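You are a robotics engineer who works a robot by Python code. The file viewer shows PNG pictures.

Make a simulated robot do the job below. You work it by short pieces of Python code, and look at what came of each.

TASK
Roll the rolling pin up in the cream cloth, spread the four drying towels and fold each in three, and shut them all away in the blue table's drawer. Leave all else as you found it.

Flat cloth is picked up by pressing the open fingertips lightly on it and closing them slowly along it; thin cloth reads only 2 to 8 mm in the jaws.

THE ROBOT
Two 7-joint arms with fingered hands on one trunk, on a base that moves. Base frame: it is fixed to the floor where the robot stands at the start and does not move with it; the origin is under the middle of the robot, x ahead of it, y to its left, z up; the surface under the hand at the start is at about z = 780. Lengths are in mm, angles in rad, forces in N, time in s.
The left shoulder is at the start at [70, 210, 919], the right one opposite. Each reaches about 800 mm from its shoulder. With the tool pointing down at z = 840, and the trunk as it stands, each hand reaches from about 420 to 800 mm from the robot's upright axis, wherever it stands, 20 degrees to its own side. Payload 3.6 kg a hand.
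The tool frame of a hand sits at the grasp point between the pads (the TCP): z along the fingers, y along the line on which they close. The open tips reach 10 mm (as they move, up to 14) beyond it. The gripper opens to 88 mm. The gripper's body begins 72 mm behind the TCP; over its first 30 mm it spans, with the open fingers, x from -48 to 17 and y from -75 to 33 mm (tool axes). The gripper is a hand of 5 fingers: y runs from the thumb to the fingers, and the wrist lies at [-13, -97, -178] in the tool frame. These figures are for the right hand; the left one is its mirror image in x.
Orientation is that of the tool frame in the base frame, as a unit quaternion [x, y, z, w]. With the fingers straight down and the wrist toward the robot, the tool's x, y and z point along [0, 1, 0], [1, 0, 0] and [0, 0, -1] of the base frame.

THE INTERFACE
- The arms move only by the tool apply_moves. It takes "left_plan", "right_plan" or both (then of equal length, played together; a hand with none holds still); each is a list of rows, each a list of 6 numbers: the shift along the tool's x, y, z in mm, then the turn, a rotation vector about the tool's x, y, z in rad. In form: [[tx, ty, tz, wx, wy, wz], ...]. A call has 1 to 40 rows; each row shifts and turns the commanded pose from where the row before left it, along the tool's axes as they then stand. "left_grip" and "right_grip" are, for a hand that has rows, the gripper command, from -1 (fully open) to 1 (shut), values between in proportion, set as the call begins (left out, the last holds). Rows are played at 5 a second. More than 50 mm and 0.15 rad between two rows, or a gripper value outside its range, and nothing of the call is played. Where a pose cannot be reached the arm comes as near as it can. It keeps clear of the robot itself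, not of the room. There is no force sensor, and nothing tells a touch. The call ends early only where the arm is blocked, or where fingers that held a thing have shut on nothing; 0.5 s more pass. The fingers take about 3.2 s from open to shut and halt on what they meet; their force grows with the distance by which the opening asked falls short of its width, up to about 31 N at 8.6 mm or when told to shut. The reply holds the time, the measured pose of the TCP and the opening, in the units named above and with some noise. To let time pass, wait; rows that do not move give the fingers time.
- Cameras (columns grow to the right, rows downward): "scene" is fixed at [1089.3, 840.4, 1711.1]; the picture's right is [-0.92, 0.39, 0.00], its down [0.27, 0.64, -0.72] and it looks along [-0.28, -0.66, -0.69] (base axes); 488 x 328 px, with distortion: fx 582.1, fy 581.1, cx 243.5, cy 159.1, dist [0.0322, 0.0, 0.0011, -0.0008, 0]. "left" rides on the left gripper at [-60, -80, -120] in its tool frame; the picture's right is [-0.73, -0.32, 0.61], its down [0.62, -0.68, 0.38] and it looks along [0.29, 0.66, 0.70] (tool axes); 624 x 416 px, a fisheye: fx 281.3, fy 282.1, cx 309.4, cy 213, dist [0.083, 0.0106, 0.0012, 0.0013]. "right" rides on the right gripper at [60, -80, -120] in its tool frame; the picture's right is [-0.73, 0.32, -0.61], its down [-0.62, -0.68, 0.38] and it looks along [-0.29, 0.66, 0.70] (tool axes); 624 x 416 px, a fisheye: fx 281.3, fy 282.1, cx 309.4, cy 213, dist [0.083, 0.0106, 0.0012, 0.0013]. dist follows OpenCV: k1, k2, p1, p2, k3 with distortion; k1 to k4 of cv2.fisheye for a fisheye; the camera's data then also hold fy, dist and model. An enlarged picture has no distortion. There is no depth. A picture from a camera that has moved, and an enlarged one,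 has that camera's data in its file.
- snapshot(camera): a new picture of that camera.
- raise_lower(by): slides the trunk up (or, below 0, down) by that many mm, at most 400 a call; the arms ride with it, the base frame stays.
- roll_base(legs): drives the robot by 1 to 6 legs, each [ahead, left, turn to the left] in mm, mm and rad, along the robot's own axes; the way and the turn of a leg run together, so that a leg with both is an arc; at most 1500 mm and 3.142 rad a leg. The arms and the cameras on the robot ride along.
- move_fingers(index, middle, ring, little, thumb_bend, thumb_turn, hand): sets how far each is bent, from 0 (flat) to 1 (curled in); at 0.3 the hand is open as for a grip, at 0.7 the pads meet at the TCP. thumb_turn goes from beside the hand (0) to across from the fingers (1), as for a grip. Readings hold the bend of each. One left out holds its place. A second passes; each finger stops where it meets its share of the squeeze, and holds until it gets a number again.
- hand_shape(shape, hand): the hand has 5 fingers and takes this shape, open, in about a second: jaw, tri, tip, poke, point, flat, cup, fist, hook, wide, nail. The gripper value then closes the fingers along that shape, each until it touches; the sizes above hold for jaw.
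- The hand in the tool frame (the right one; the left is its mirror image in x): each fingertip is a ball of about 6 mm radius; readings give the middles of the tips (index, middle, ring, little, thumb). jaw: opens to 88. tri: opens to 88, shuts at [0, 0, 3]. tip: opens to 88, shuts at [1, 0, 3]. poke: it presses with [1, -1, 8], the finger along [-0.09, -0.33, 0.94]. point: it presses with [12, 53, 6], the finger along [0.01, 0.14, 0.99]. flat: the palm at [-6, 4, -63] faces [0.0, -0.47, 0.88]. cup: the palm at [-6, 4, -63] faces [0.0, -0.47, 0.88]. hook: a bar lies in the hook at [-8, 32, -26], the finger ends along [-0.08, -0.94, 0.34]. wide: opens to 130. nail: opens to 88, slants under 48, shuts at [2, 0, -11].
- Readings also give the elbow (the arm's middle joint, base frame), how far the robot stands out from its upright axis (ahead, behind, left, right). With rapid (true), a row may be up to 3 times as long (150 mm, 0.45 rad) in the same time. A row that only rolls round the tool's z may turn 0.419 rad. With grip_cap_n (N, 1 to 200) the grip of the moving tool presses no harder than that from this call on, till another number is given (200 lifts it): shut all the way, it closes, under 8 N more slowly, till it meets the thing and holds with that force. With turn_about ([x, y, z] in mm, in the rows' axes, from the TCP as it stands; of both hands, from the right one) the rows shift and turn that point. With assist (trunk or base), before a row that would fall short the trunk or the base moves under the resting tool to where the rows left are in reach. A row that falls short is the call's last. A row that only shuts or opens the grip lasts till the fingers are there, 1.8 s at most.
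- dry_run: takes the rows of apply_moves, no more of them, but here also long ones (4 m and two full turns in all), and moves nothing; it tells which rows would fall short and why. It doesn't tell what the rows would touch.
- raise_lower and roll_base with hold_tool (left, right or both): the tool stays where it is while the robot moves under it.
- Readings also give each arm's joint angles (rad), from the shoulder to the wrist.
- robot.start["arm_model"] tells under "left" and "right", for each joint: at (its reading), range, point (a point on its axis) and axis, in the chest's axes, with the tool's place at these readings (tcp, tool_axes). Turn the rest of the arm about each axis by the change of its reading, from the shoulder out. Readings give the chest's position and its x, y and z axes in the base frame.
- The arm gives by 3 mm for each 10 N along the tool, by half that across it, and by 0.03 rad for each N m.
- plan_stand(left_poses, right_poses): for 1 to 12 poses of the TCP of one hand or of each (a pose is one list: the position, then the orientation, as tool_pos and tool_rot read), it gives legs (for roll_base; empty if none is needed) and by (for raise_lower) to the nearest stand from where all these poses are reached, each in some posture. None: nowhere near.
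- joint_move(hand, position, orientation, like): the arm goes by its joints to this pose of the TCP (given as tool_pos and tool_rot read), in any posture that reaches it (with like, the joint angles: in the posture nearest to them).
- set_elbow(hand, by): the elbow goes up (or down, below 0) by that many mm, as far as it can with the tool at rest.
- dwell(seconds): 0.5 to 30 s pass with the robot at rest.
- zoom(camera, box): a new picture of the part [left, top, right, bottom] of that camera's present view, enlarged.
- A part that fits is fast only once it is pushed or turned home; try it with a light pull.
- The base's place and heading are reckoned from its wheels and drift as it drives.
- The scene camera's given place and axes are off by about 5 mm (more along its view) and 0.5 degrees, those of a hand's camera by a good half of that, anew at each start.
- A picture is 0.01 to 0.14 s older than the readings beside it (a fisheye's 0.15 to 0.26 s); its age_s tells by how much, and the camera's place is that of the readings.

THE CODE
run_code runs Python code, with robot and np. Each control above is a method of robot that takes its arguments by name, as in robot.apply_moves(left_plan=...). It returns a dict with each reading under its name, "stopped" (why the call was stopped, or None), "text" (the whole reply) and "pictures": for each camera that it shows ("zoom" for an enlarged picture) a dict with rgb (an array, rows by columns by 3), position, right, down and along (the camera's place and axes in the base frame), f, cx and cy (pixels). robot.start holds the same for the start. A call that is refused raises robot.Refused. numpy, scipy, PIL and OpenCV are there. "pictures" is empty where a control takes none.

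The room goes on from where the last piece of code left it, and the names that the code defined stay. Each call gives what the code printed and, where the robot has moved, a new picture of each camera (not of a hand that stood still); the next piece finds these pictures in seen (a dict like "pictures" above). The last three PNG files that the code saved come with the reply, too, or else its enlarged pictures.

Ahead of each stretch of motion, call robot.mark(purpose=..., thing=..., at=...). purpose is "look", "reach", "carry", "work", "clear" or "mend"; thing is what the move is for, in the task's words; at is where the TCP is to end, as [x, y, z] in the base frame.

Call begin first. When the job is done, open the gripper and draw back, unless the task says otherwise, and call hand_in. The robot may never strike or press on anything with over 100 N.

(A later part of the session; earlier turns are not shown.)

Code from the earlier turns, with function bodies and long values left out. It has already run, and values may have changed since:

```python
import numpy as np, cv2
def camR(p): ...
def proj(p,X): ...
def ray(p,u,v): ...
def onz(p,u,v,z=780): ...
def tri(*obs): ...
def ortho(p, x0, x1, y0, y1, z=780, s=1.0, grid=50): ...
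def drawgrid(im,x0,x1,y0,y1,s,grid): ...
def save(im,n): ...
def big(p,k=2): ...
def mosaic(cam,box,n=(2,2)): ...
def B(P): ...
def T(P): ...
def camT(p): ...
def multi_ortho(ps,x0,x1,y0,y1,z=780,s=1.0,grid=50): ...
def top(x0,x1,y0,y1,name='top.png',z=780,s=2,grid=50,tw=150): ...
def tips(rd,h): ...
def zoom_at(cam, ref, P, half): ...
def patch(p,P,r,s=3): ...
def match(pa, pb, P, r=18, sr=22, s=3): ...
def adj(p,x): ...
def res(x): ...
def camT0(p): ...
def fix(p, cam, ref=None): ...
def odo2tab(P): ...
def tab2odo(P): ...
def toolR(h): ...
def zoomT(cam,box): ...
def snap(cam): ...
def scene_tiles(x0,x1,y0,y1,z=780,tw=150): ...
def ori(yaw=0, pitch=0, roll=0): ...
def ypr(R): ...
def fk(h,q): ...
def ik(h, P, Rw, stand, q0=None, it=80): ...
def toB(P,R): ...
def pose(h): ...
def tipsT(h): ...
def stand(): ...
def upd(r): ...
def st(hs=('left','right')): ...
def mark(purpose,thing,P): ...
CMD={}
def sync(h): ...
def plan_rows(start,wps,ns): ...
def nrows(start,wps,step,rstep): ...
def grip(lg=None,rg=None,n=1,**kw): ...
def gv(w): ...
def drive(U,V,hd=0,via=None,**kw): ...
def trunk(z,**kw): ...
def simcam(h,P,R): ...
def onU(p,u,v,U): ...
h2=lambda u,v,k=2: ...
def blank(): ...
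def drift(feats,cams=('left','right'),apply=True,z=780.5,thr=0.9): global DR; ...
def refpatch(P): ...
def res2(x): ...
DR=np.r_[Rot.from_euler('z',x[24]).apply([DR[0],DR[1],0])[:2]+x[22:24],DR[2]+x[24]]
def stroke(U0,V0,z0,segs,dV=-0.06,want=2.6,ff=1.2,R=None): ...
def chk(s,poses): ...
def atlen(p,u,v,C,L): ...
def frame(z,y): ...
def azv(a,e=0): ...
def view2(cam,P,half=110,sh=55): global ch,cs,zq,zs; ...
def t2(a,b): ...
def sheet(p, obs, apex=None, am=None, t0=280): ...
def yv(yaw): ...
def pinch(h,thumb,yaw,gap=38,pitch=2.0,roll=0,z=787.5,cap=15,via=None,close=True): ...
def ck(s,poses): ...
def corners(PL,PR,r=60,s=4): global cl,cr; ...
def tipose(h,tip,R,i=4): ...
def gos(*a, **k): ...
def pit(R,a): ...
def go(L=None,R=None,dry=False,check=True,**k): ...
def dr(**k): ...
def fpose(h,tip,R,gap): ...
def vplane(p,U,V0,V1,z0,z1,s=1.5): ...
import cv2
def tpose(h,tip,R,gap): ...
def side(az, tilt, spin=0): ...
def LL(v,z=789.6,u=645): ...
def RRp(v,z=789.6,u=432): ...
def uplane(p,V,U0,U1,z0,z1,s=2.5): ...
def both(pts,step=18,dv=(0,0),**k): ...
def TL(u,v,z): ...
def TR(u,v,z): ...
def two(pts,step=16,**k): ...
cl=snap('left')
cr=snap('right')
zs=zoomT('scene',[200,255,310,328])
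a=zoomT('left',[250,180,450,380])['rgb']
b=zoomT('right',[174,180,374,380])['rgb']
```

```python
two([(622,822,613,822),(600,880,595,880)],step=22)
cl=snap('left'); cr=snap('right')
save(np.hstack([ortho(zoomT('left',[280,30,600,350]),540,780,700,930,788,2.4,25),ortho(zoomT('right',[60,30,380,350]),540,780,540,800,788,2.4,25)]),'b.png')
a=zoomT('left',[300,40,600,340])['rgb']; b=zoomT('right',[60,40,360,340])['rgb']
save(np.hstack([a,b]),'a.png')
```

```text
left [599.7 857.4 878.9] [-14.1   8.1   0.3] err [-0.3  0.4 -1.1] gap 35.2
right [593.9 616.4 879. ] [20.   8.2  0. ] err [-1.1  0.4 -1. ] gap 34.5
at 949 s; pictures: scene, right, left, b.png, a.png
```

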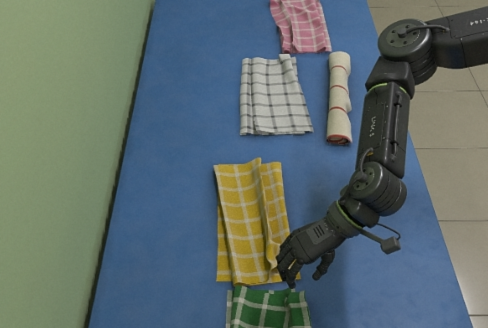

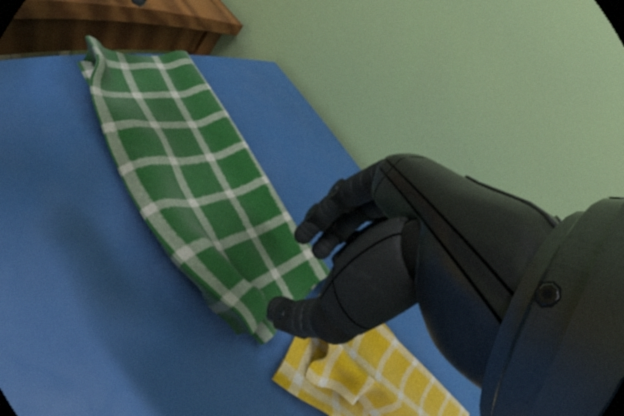

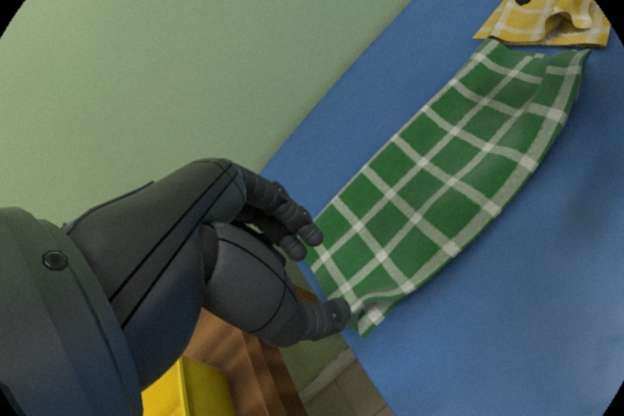

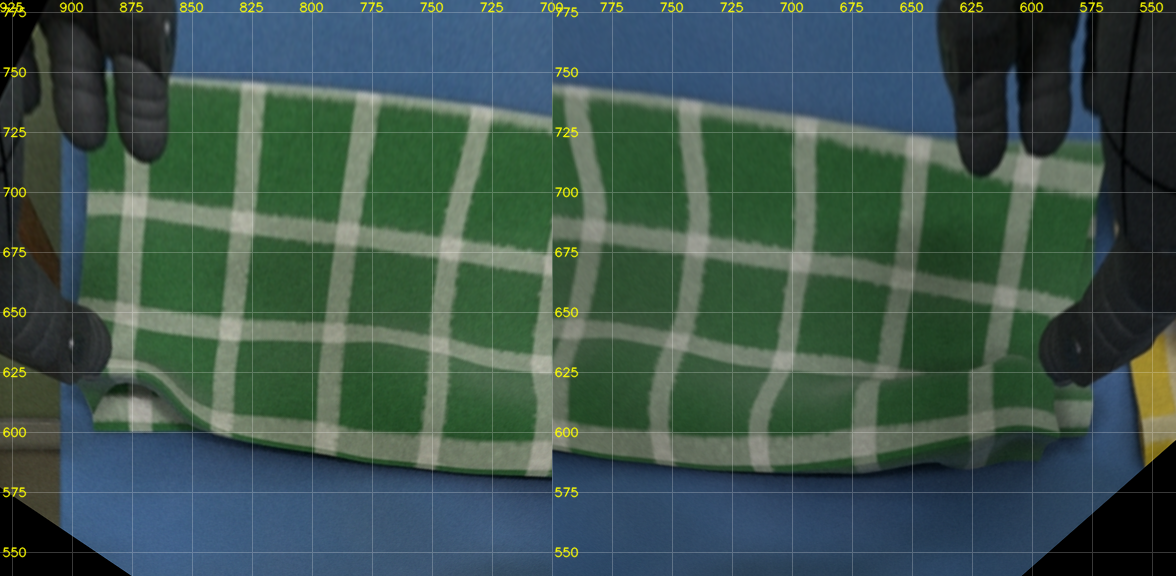

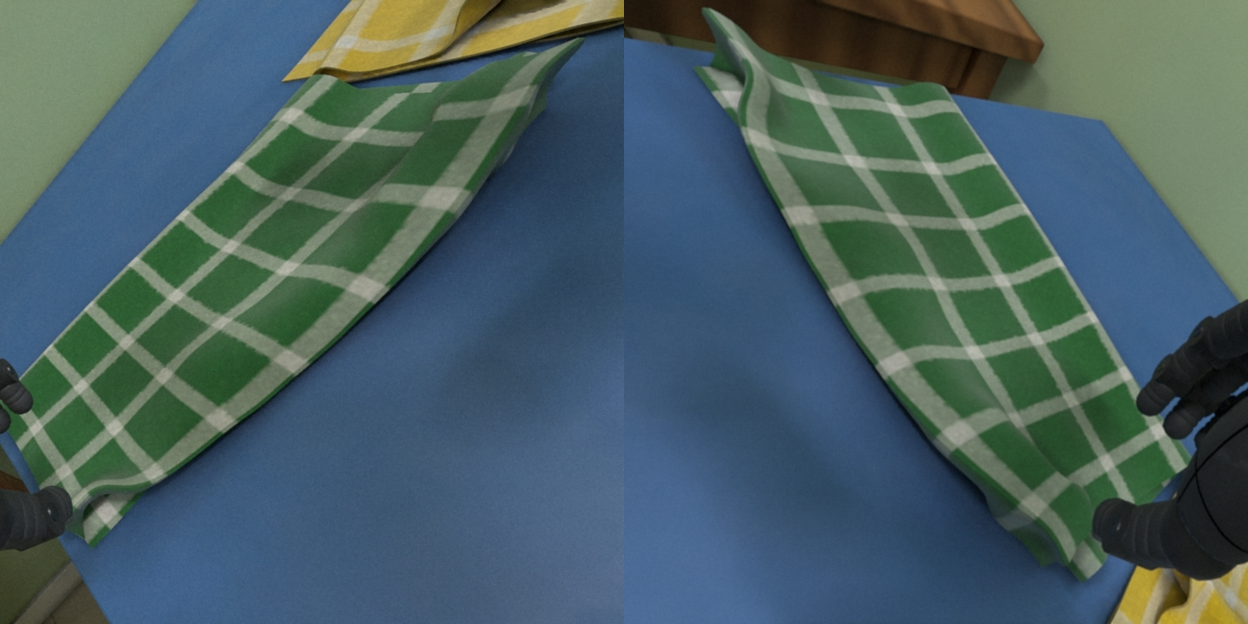

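```python
mark('reach','drawer handle',[251,-232,684])
go(L=[(np.array([560,790,930.]),ori(-20,5))],R=[(np.array([545,440,930.]),ori(12,12))],lg=gv(60),rg=gv(44),step=45)
drive(-250,-40,0)
st()
cl=snap('left'); cr=snap('right'); sc=snap('scene')
save(np.hstack([ortho(cr,200,760,-300,220,784,1.1,50),ortho(cl,200,760,-300,220,784,1.1,50),ortho(sc,200,760,-300,220,784,1.1,50)]),'a.png')
```

```text
left [558.6 789.3 928.4] [-20.    4.8   0.4] err [-1.4 -0.7 -1.6] gap 57.0
right [543.6 440.7 928.3] [11.9 12.4  0.3] err [-1.4  0.7 -1.7] gap 43.0
left [283.4 191.7 927.9] [-20.    4.8   0.2] gap 57.0 q [ 0.82  1.06 -1.09  2.    0.76 -0.91  0.65]
right [ 269.5 -157.4  928.5] [12.  12.2  0.1] gap 43.0 q [ 1.21  0.92 -1.67  2.14  0.3  -1.06  1.39]
stand [-237.4  -25.3    0.1 1228. ] t 954.7
left [283.4 191.7 927.9] [-20.    4.8   0.2] gap 57.0 q [ 0.82  1.06 -1.09  2.    0.76 -0.91  0.65]
right [ 269.5 -157.4  928.5] [12.  12.2  0.1] gap 43.0 q [ 1.21  0.92 -1.67  2.14  0.3  -1.06  1.39]
stand [-237.4  -25.3    0.1 1228. ] t 954.7
at 955 s; pictures: scene, right, left, a.png
```

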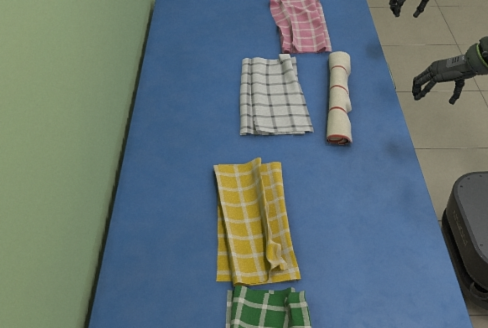

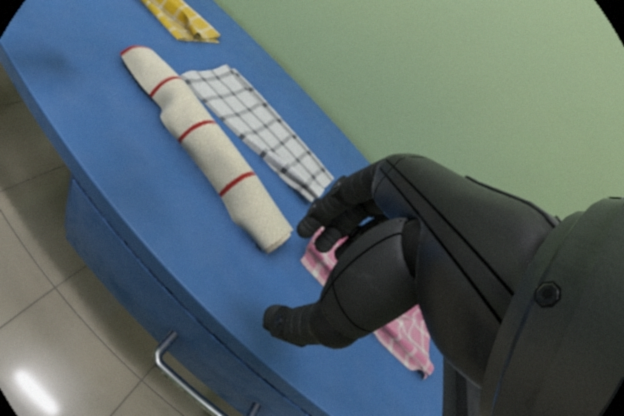

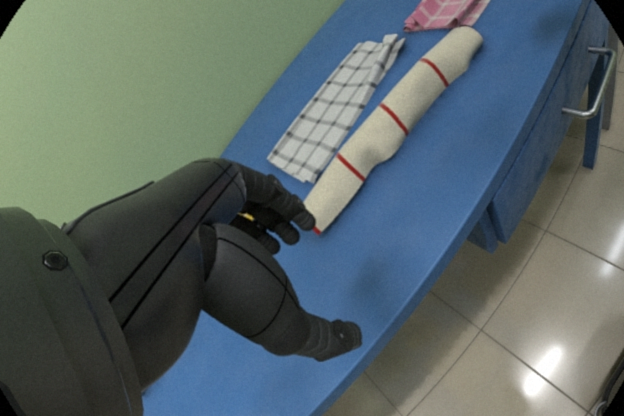

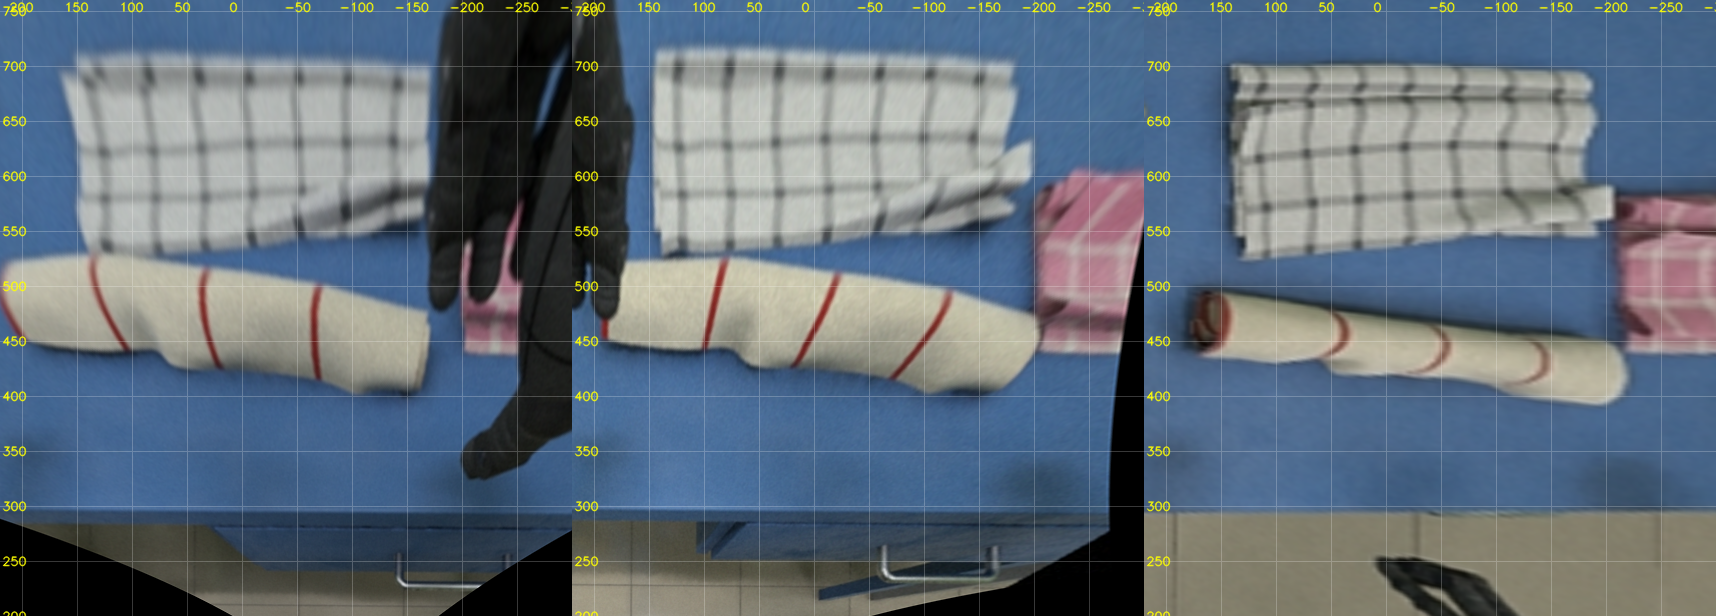

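```python
DR[:2]+=np.array([-3.5,-9]); sync('left'); sync('right')
zl=zoomT('left',[530,30,624,140]); zr=zoomT('right',[140,310,280,416])
save(np.hstack([zl['rgb'],zr['rgb']]),'a.png')
```

```text
at 955 s; pictures: a.png
```

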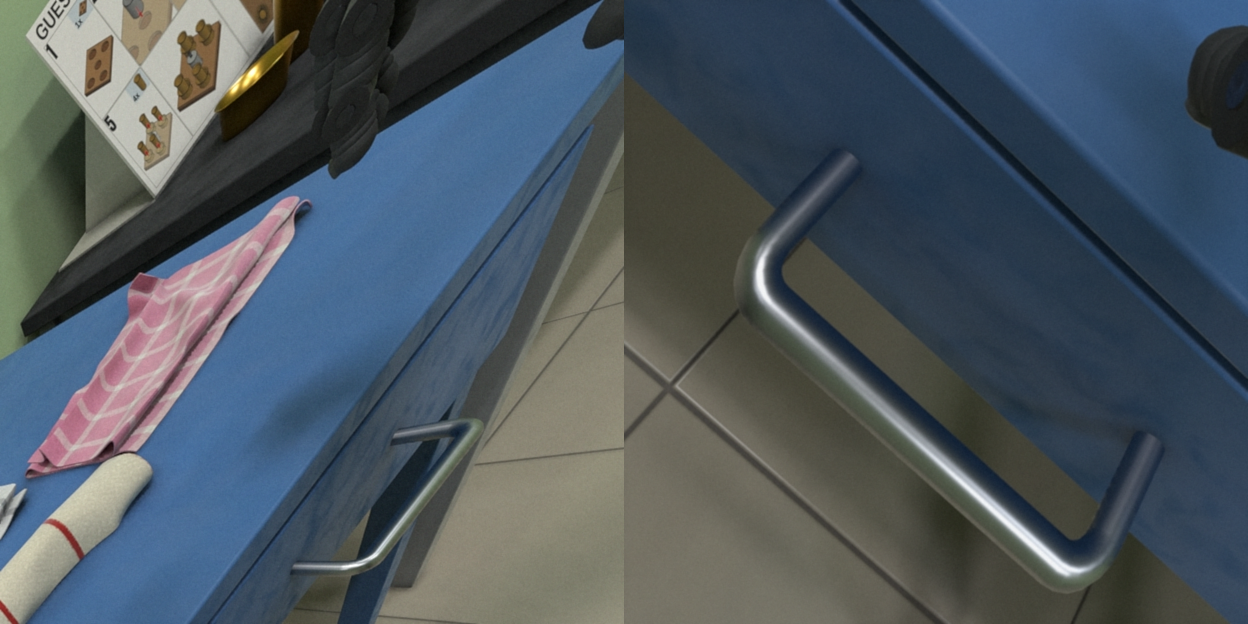

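```python
print('post L',tri((zl,293,569),(zr,845-624,160)))
print('post R',tri((zl,393,438),(zr,1147-624,443)))
print('bend L',tri((zl,368,565),(zr,757-624,285)))
print('bend R',tri((zl,474,428),(zr,1075-624,568)))
S=stand()
for ch in (1100,1160,1228):
  for U in (251,80,-90):
    o=ik('right',np.array([U,-232,680.]),ori(0,28),(S[0],S[1],0,ch),np.array([0.6,0.6,-1.3,1.6,0,-0.3,1.3])); print(ch,U,np.round(o[0],2),round(float(o[1]),1),round(float(o[3]),2),o[4].round())
```

```text
post L (array([ 292. , -161.5,  680.8]), [0.3, 0.3])
post R (array([ 291.1, -302.4,  680.1]), [0.4, 0.4])
bend L (array([ 252.6, -167.3,  680.5]), [1.4, 1.4])
bend R (array([ 251.5, -297. ,  682. ]), [1.4, 1.4])
1100 251 [ 0.1   0.74 -0.79  1.88 -0.54 -0.8   1.37] 0.0 0.61 [-128. -435.  862.]
1100 80 [-0.44  0.88 -0.74  2.21 -0.99 -0.94  1.61] 0.0 0.3 [-242. -469.  901.]
1100 -90 [-0.78  0.98 -0.98  2.21 -1.54 -1.22  1.96] 0.0 0.19 [-295. -486.  953.]
1160 251 [ 0.04  0.6  -0.73  1.65 -0.73 -0.64  1.46] 0.0 0.78 [-141. -402.  897.]
1160 80 [-0.4   0.77 -0.77  1.97 -1.14 -0.84  1.76] 0.0 0.54 [-245. -445.  937.]
1160 -90 [-0.71  0.86 -0.98  1.97 -1.58 -1.15  2.08] 0.0 0.27 [-302. -461.  983.]
1228 251 [-0.03  0.36 -0.52  1.34 -1.11 -0.38  1.61] 0.0 0.76 [-155. -338.  935.]
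1228 80 [-0.39  0.6  -0.71  1.67 -1.39 -0.7   1.97] 0.0 0.72 [-253. -402.  976.]
1228 -90 [-0.61  0.71 -0.98  1.67 -1.67 -1.09  2.25] 0.0 0.33 [-301. -427. 1016.]
at 955 s; pictures: none, as the robot has not moved
```

```python
RH=ori(0,25); PH=np.array([252.5,-226,675.5])
Rp=[(np.array([240,-215,830.]),ori(4,20)),(PH+[-4,0,70],RH),(PH+[-2,0,32],RH)]
print(dr(R=Rp+[(PH,RH),(PH+[-340,0,0],RH)])[:300])
go(R=Rp,rg=gv(36),step=35)
cr=snap('right'); b=zoomT('right',[174,180,394,400])
save(b['rgb'],'a.png'); print(tipsT('right'))
for u in (245,250,255): print(u,proj(b,np.array([[u,-200,681.],[u,-232,681.]])).round())
```

```text
every row is in reach
right [ 249.8 -226.3  708. ] [-0.  25.2  0.1] err [-0.7 -0.3  0.5] gap 36.3
[[ 272.876 -221.224  715.764]
 [ 272.692 -235.023  715.213]
 [ 271.165 -250.428  718.227]
 [ 268.74  -262.343  728.56 ]
 [ 228.824 -225.923  695.942]]
245 [[195. 241.]
 [308. 318.]]
250 [[201. 226.]
 [311. 302.]]
255 [[207. 212.]
 [314. 287.]]
at 957 s; pictures: scene, right, a.png
```

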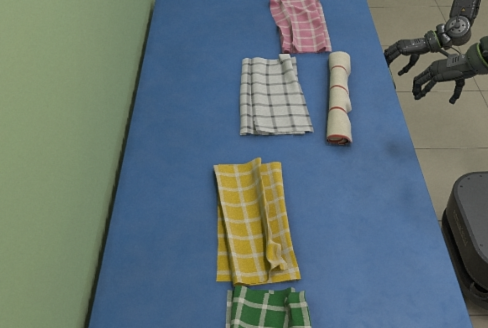

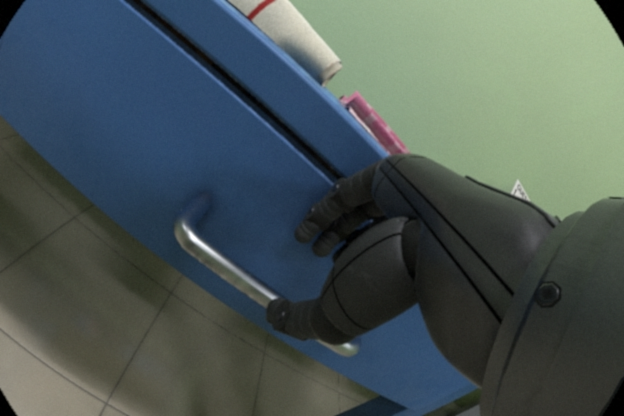

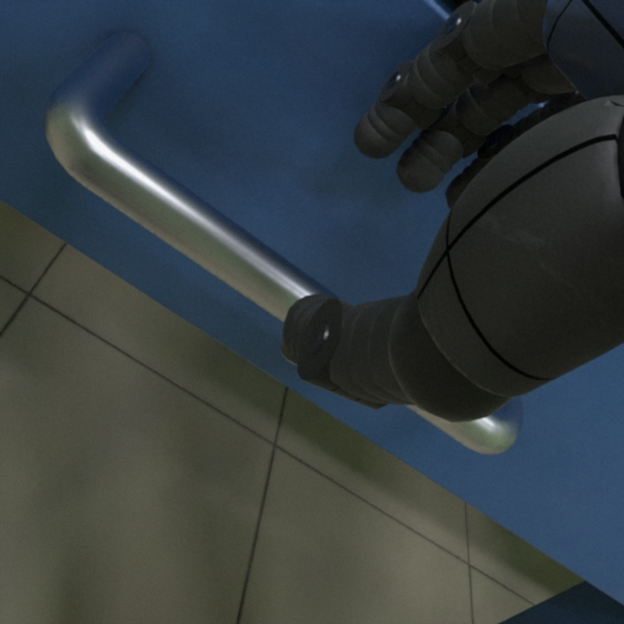

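```python
PH=np.array([251.5,-226,675.5])
go(R=[(PH,RH)],step=17)
grip(rg=1,n=1,grip_cap_n=25)
grip(rg=1,n=2)
st()
mark('work','drawer: pull open',[-80,-226,675])
go(R=[(PH+[-60,0,0],RH)],step=8)
b=zoomT('right',[174,180,394,400]); save(b['rgb'],'a.png')
```

```text
right [ 251.  -225.9  676. ] [ 0.1 25.1  0.1] err [-0.5  0.1  0.5] gap 36.3
gaps 57.0 5.3
gaps 57.0 5.3
left [279.8 181.7 928.3] [-19.9   4.8   0.3] gap 57.0 q [ 0.82  1.07 -1.09  2.    0.76 -0.91  0.65]
right [ 252.  -226.6  674. ] [ 0.4 25.1 -0.4] gap 5.3 q [ 0.62  0.65 -1.72  1.36 -0.71 -0.92  2.18]
stand [-240.9  -34.3    0.1 1227.5] t 960.9
right [ 192.4 -225.8  673.7] [ 0.5 25.  -0.3] err [ 0.9  0.2 -1.8] gap 5.5
at 963 s; pictures: scene, right, a.png
```

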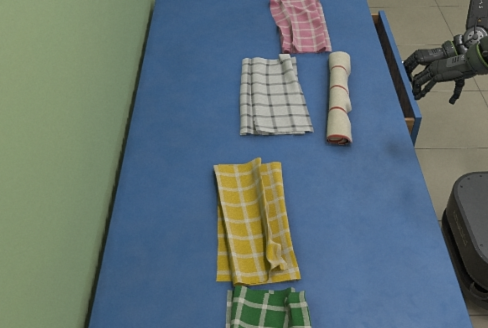

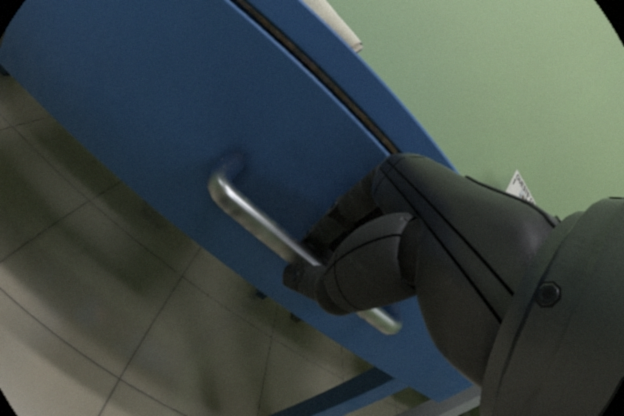

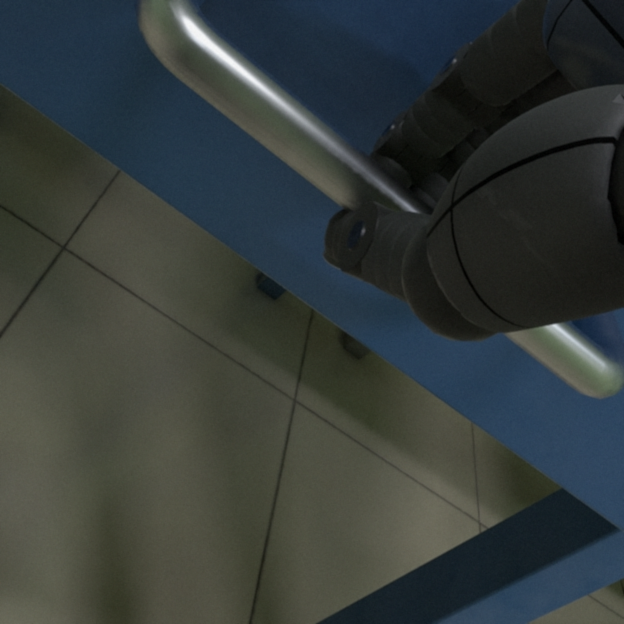

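```python
go(R=[(PH+[-220,0,0],RH)],step=20)
cl=snap('left')
zs=zoomT('scene',[350,0,488,160]); save(cv2.resize(zs['rgb'],None,fx=2,fy=2,interpolation=cv2.INTER_CUBIC),'a.png')
zl=zoomT('left',[440,0,624,280]); save(cv2.resize(zl['rgb'],None,fx=1.5,fy=1.5,interpolation=cv2.INTER_CUBIC),'b.png')
```

```text
right [  32.6 -226.2  673.9] [ 0.4 24.9 -0.4] err [ 1.1 -0.2 -1.6] gap 4.1
at 965 s; pictures: scene, right, a.png, b.png
```

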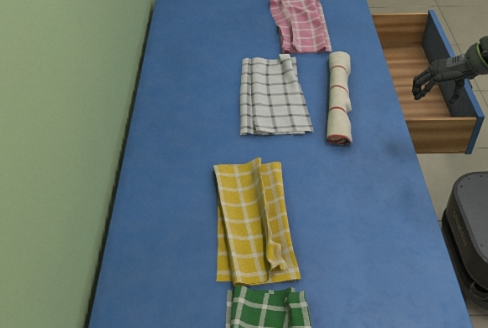

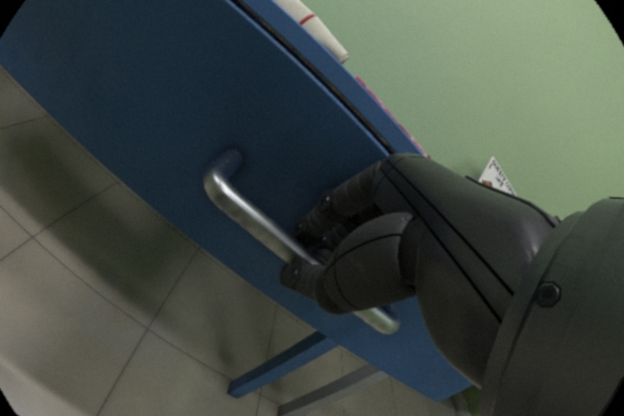

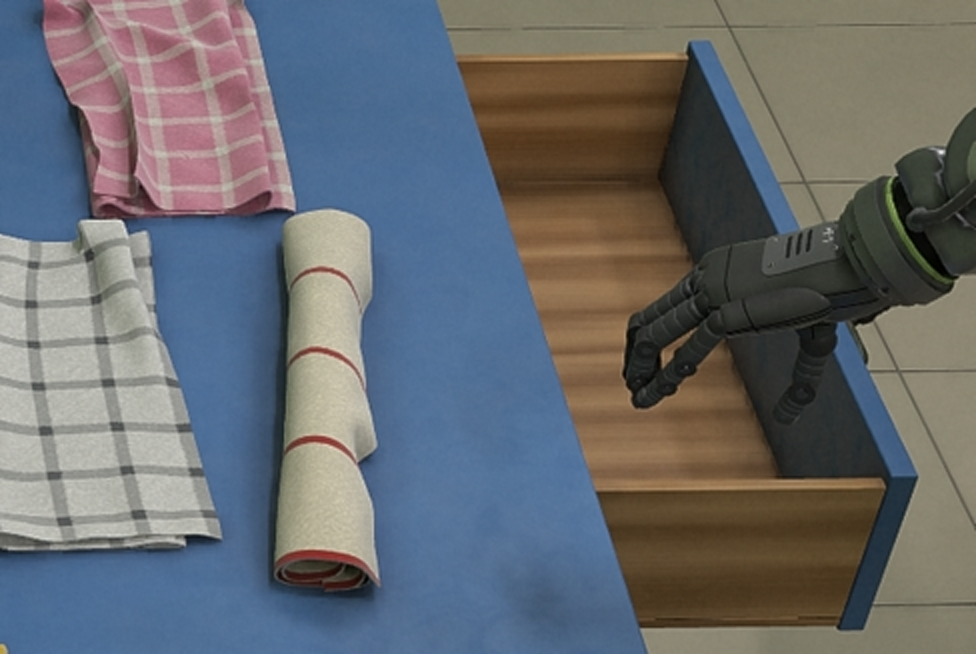

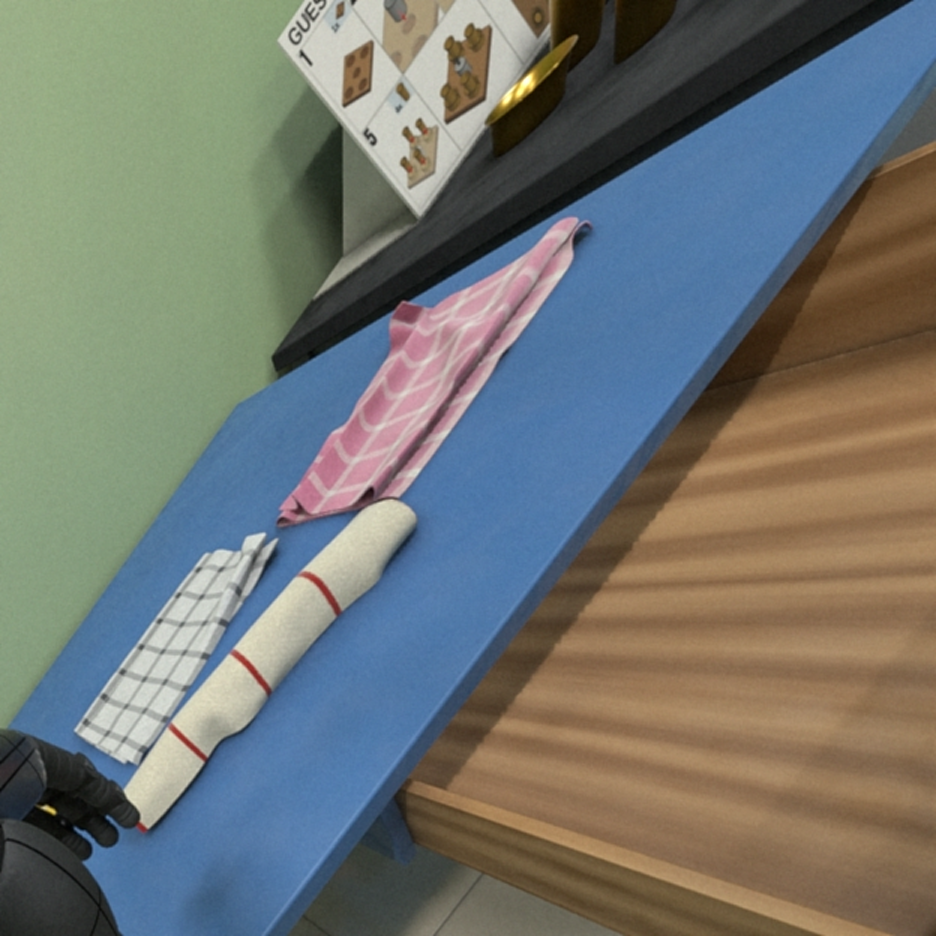

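```python
for d in (270,310,345):
    go(R=[(PH+[-d,0,0],RH)],step=9)
    e=pose('right')[0]-CMD['right'][0] if isinstance(CMD['right'],(tuple,list)) else None
    print(d,e)
    if e is not None and e[0]>3: break
cl=snap('left')
zs=zoomT('scene',[350,0,488,160]); save(cv2.resize(zs['rgb'],None,fx=2,fy=2,interpolation=cv2.INTER_CUBIC),'a.png')
zl=zoomT('left',[440,20,624,330]); save(cv2.resize(zl['rgb'],None,fx=1.5,fy=1.5,interpolation=cv2.INTER_CUBIC),'b.png')
```

```text
right [ -17.5 -225.6  673.8] [ 0.5 25.1 -0.5] err [ 1.   0.4 -1.7] gap 4.4
270 [ 0.975  0.402 -1.7  ]
right [ -57.7 -224.9  673.5] [ 0.6 25.1 -0.6] err [ 0.8  1.1 -2. ] gap 4.8
310 [ 0.75   1.067 -2.   ]
right [ -92.6 -225.8  673.7] [ 0.6 25.2 -0.6] err [ 0.9  0.2 -1.8] gap 4.6
345 [ 0.867  0.244 -1.8  ]
at 970 s; pictures: scene, right, a.png, b.png
```

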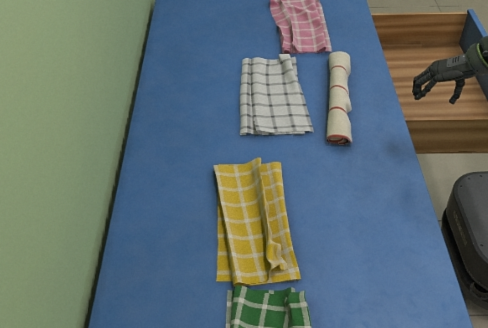

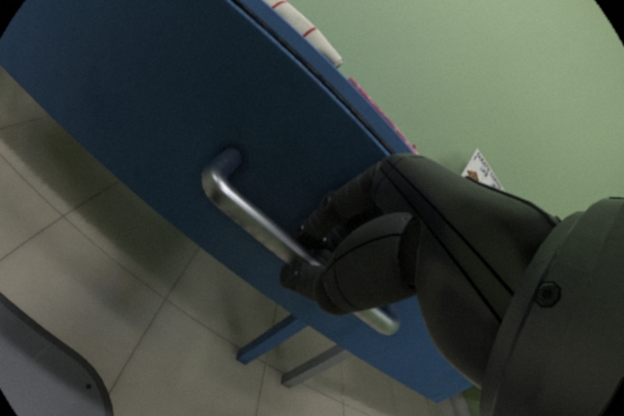

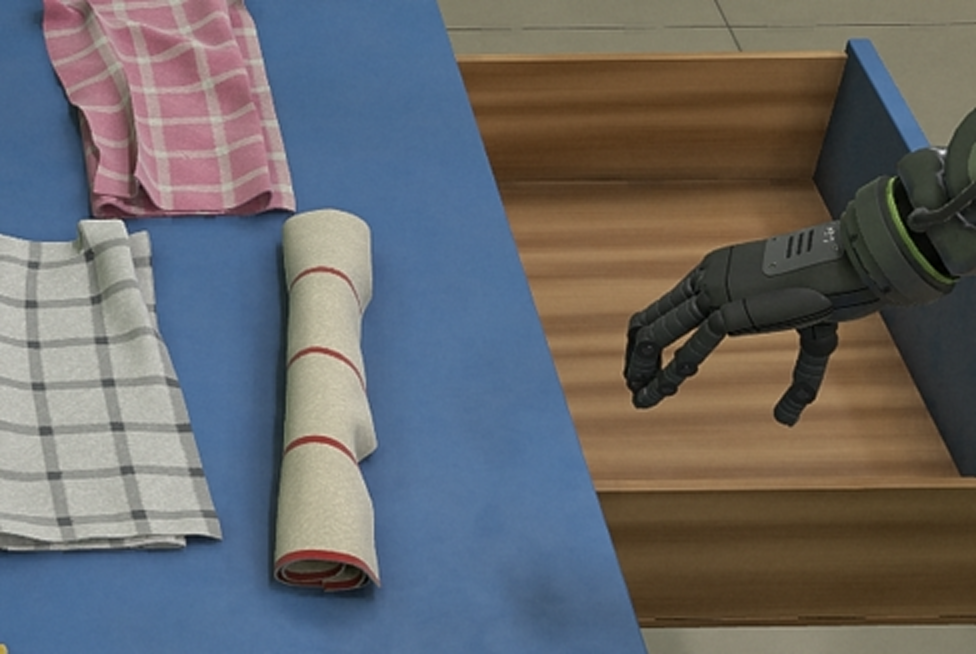

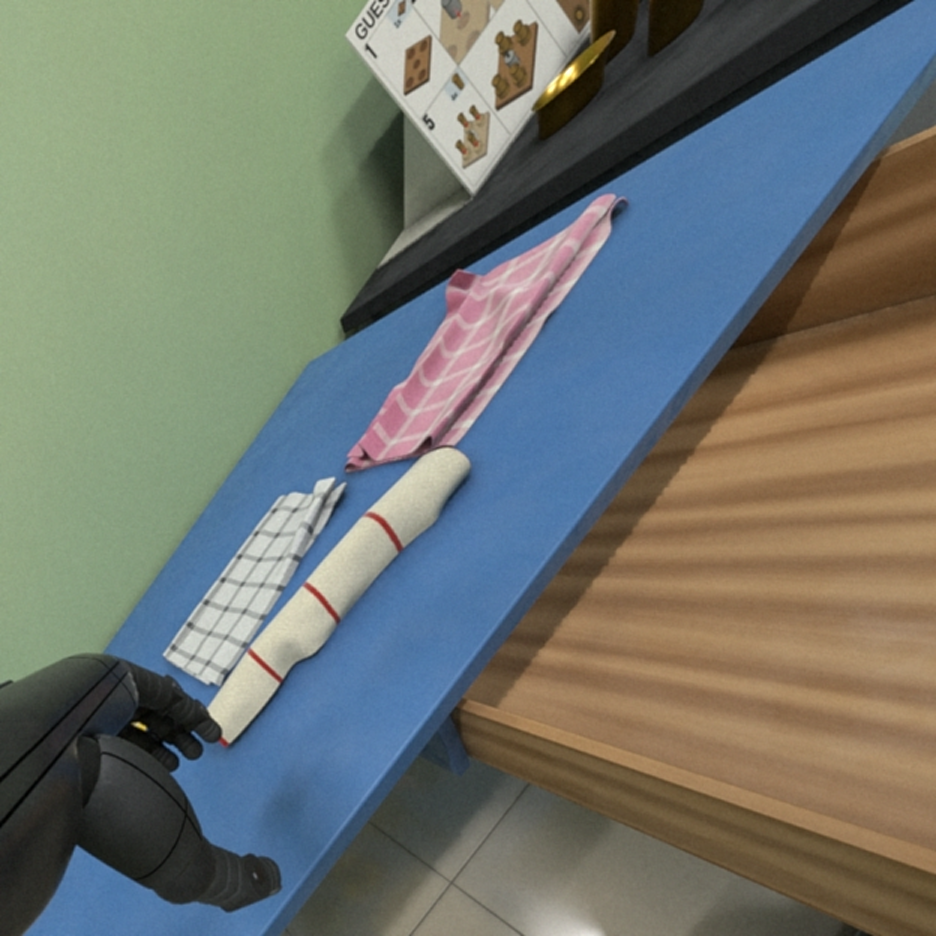

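```python
mark('clear','drawer handle',[0,-230,860])
P0=PH+[-345,0,0]
grip(rg=gv(36),n=1)
go(R=[(P0+[-2,0,35],RH),(P0+[-6,0,95],RH),(np.array([-40,-235,840.]),ori(5,22)),(np.array([60,-245,890.]),ori(10,20))],step=30)
cr=snap('right'); cl=snap('left'); sc=snap('scene')
save(np.hstack([ortho(cr,-100,520,-540,80,632,1.0,50),ortho(cl,-100,520,-540,80,632,1.0,50)]),'a.png')
```

```text
gaps 57.0 36.8
DRY: right hand would fall short: row 11, 12, 13 (row 11: joint 4 at its end (1 is at the shoulder); short by 15.0 mm and 0.017 rad; the last pose is in reach with the trunk moved by 50.0 mm; with assist the robot looks for a place from which the rows are in reach)
right fingertips at the last pose, as now bent (base frame): [[-25.0, -242.0, 896.0], [-28.0, -257.0, 896.0], [-32.0, -269.0, 898.0], [-37.0, -282.0, 909.0], [-71.0, -236.0, 880.0]]
Traceback (most recent call last):
  File "code339", line 4, in <module>
    go(R=[(P0+[-2,0,35],RH),(P0+[-6,0,95],RH),(np.array([-40,-235,840.]),ori(5,22)),(np.array([60,-245,890.]),ori(10,20))],step=30)
    ~~^^^^^^^^^^^^^^^^^^^^^^^^^^^^^^^^^^^^^^^^^^^^^^^^^^^^^^^^^^^^^^^^^^^^^^^^^^^^^^^^^^^^^^^^^^^^^^^^^^^^^^^^^^^^^^^^^^^^^^^^^^^^^
  File "code164", line 10, in go
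    print('DRY:',r['text'][:500]); raise ValueError('not in reach')
                                   ^^^^^^^^^^^^^^^^^^^^^^^^^^^^^^^^
ValueError: not in reach
at 971 s; pictures: scene, right
```

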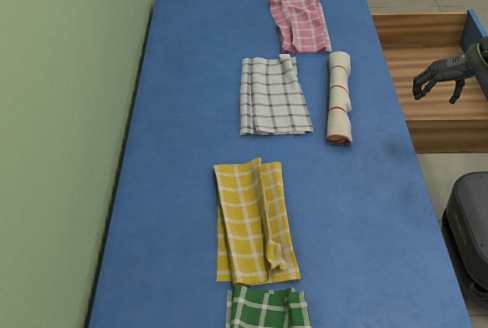

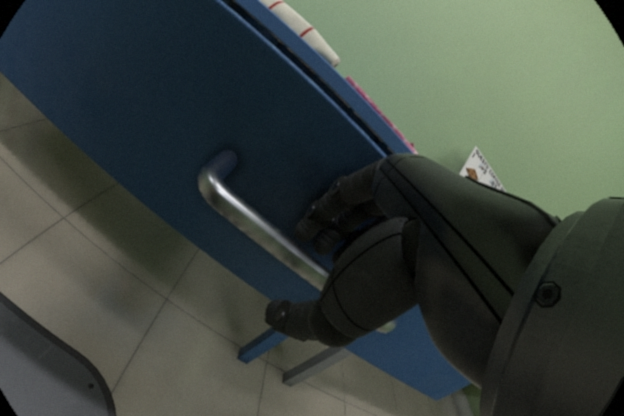

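```python
Rp=[(P0+[-2,0,35],RH),(P0+[-5,0,100],RH),(np.array([-50,-232,798.]),ori(3,22)),(np.array([130,-250,830.]),ori(10,18))]
print(dr(R=Rp)[:200])
go(R=Rp,step=30)
cr=snap('right'); cl=snap('left'); sc=snap('scene')
save(np.hstack([ortho(cr,-100,560,-540,80,632,1.0,50),ortho(cl,-100,560,-540,80,632,1.0,50)]),'a.png')
```

```text
every row is in reach
right [ 129.3 -250.9  830.8] [10.  18.2  0. ] err [-0.7 -0.9  0.8] gap 37.3
at 975 s; pictures: scene, right, a.png
```

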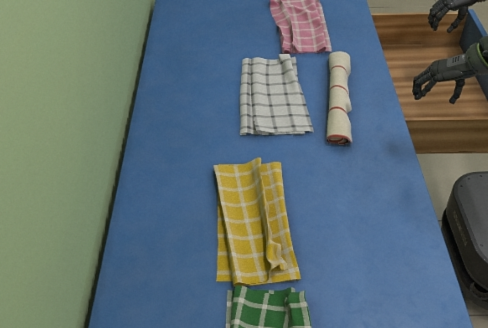

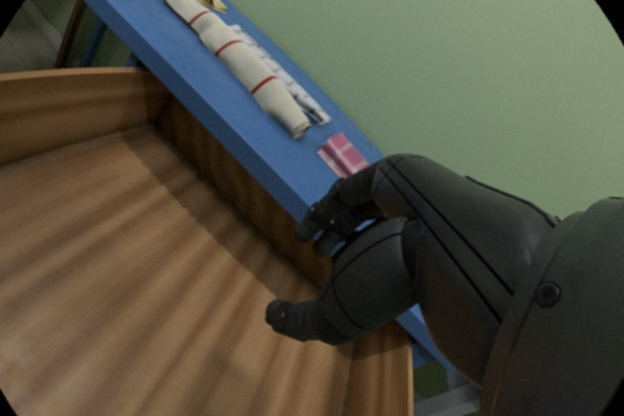

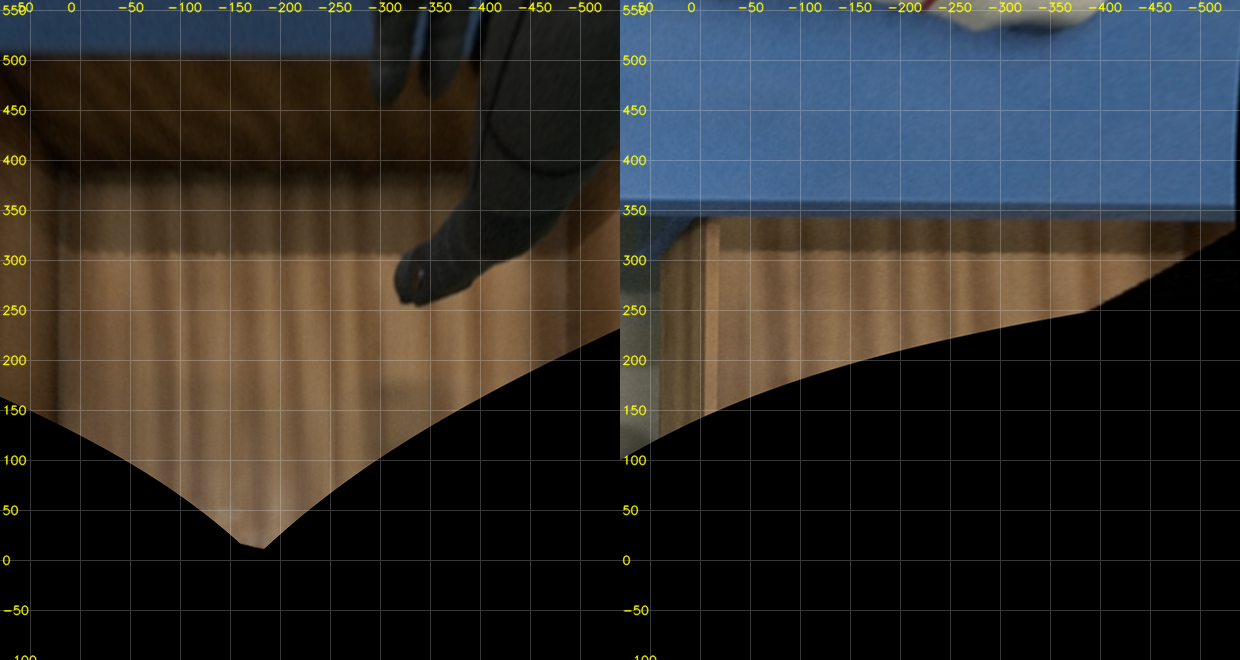

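```python
zs=zoomT('scene',[365,0,488,82]); zr=zoomT('right',[300,290,440,416]); zr2=zoomT('right',[0,50,200,200]); zl=zoomT('left',[540,60,624,160])
save(np.hstack([cv2.resize(zs['rgb'],(931,624)),zr['rgb']]),'a.png')
def prof(p,U0,U1,V0,V1,z,s=4):
    im=ortho(p,U0,U1,V0,V1,z,s,10); return im
save(np.hstack([prof(zs,200,300,-520,-450,630),prof(zr,200,300,-520,-450,630),prof(zl,240,340,-520,-450,630)]),'b.png')
save(np.hstack([prof(zs,180,280,-520,-450,740),prof(zr,180,280,-520,-450,740),prof(zr2,180,280,-10,60,740),prof(snap('left'),180,280,-10,60,740)]),'c.png')
```

```text
at 975 s; pictures: a.png, b.png, c.png
```

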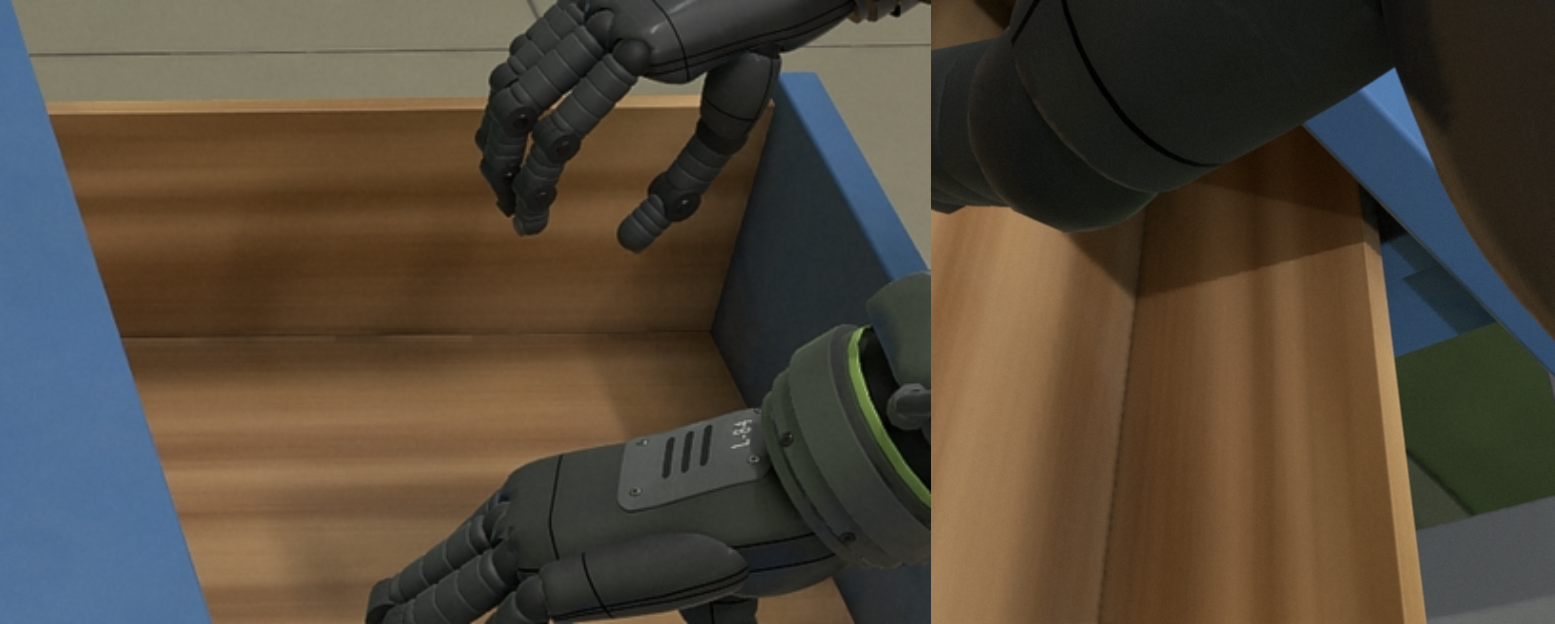

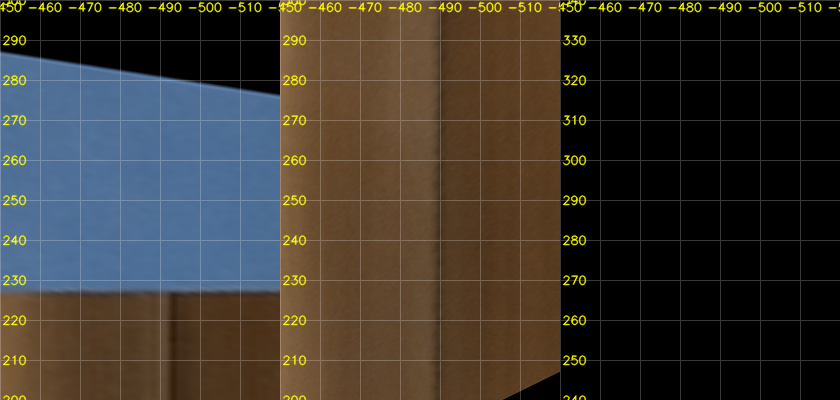

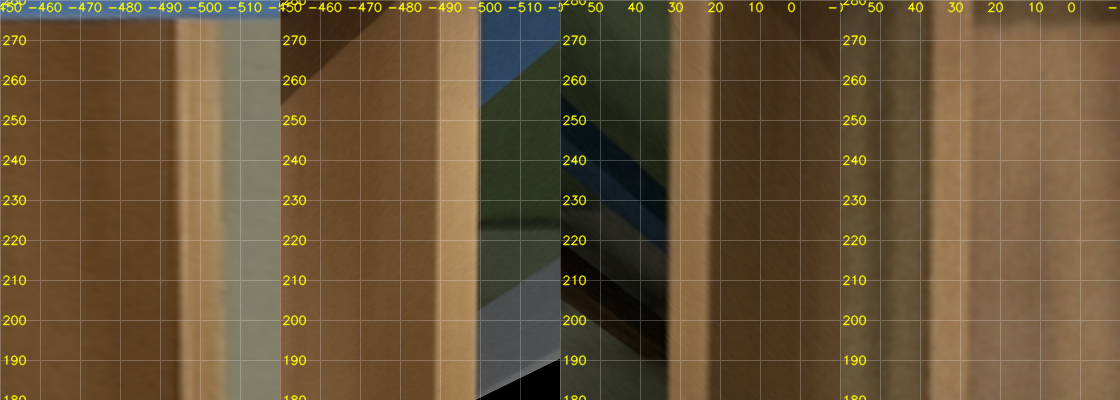

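```python
import time
import inspect
st()
```

```text
left [279.1 181.7 928.6] [-19.9   4.8   0.3] gap 57.0 q [ 0.82  1.06 -1.09  1.99  0.76 -0.91  0.65]
right [ 129.3 -250.9  830.8] [10.  18.2  0. ] gap 37.3 q [-0.13  1.13 -0.81  2.28 -0.44 -0.83  1.42]
stand [-240.9  -34.3    0.1 1228. ] t 974.6
at 975 s; pictures: none, as the robot has not moved
```

```python
p=snap('scene'); save(p['rgb'],'sc.png')
top(280,980,-600,700,'top.png',z=790,s=1)
pl=snap('left'); save(pl['rgb'],'l.png')
```

```text
at 975 s; pictures: sc.png, top.png, l.png
```

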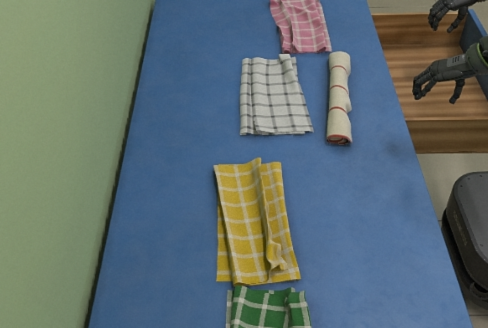

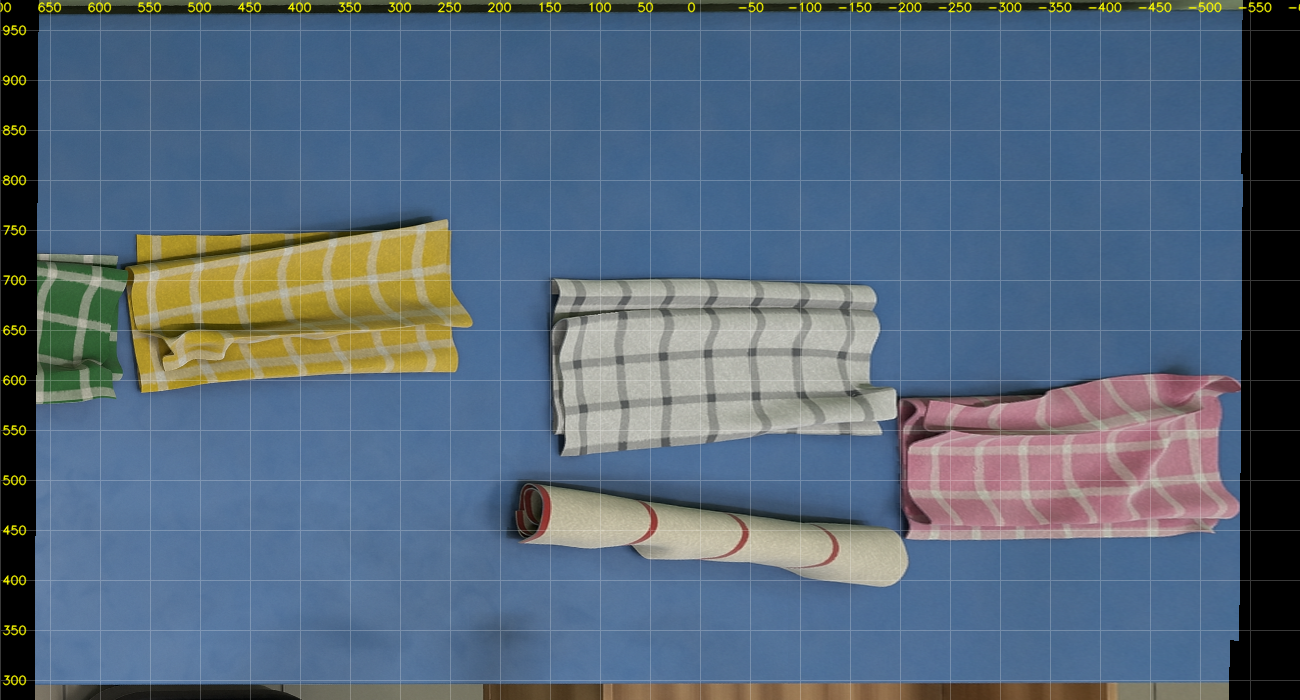

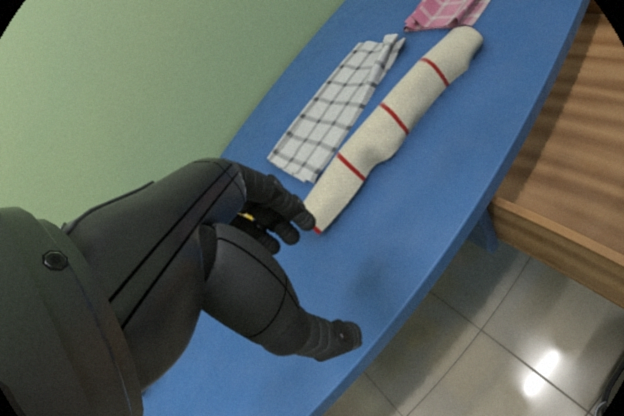

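```python
q0=np.array([0.82,1.06,-1.09,1.99,0.76,-0.91,0.65])
r=ik('left',np.array([455,0,802.]),ori(-18,5),(-130,-240,0,1228),q0); print(r)
am=robot.start['arm_model']['left']; print([np.round(j['range'],2) for j in am['joints']] if 'joints' in am else am.keys() if hasattr(am,'keys') else am)
```

```text
(array([ 0.748,  0.799, -1.149,  1.405,  0.761, -0.589,  0.434]), np.float64(2.4116620165382783e-13), np.float64(3.1678981822669546e-16), np.float64(0.8242291708526279), array([ 105.477,  171.614, 1066.01 ]))
dict_keys(['at', 'range', 'point', 'axis', 'slides', 'tcp', 'tool_axes'])
at 975 s; pictures: none, as the robot has not moved
```

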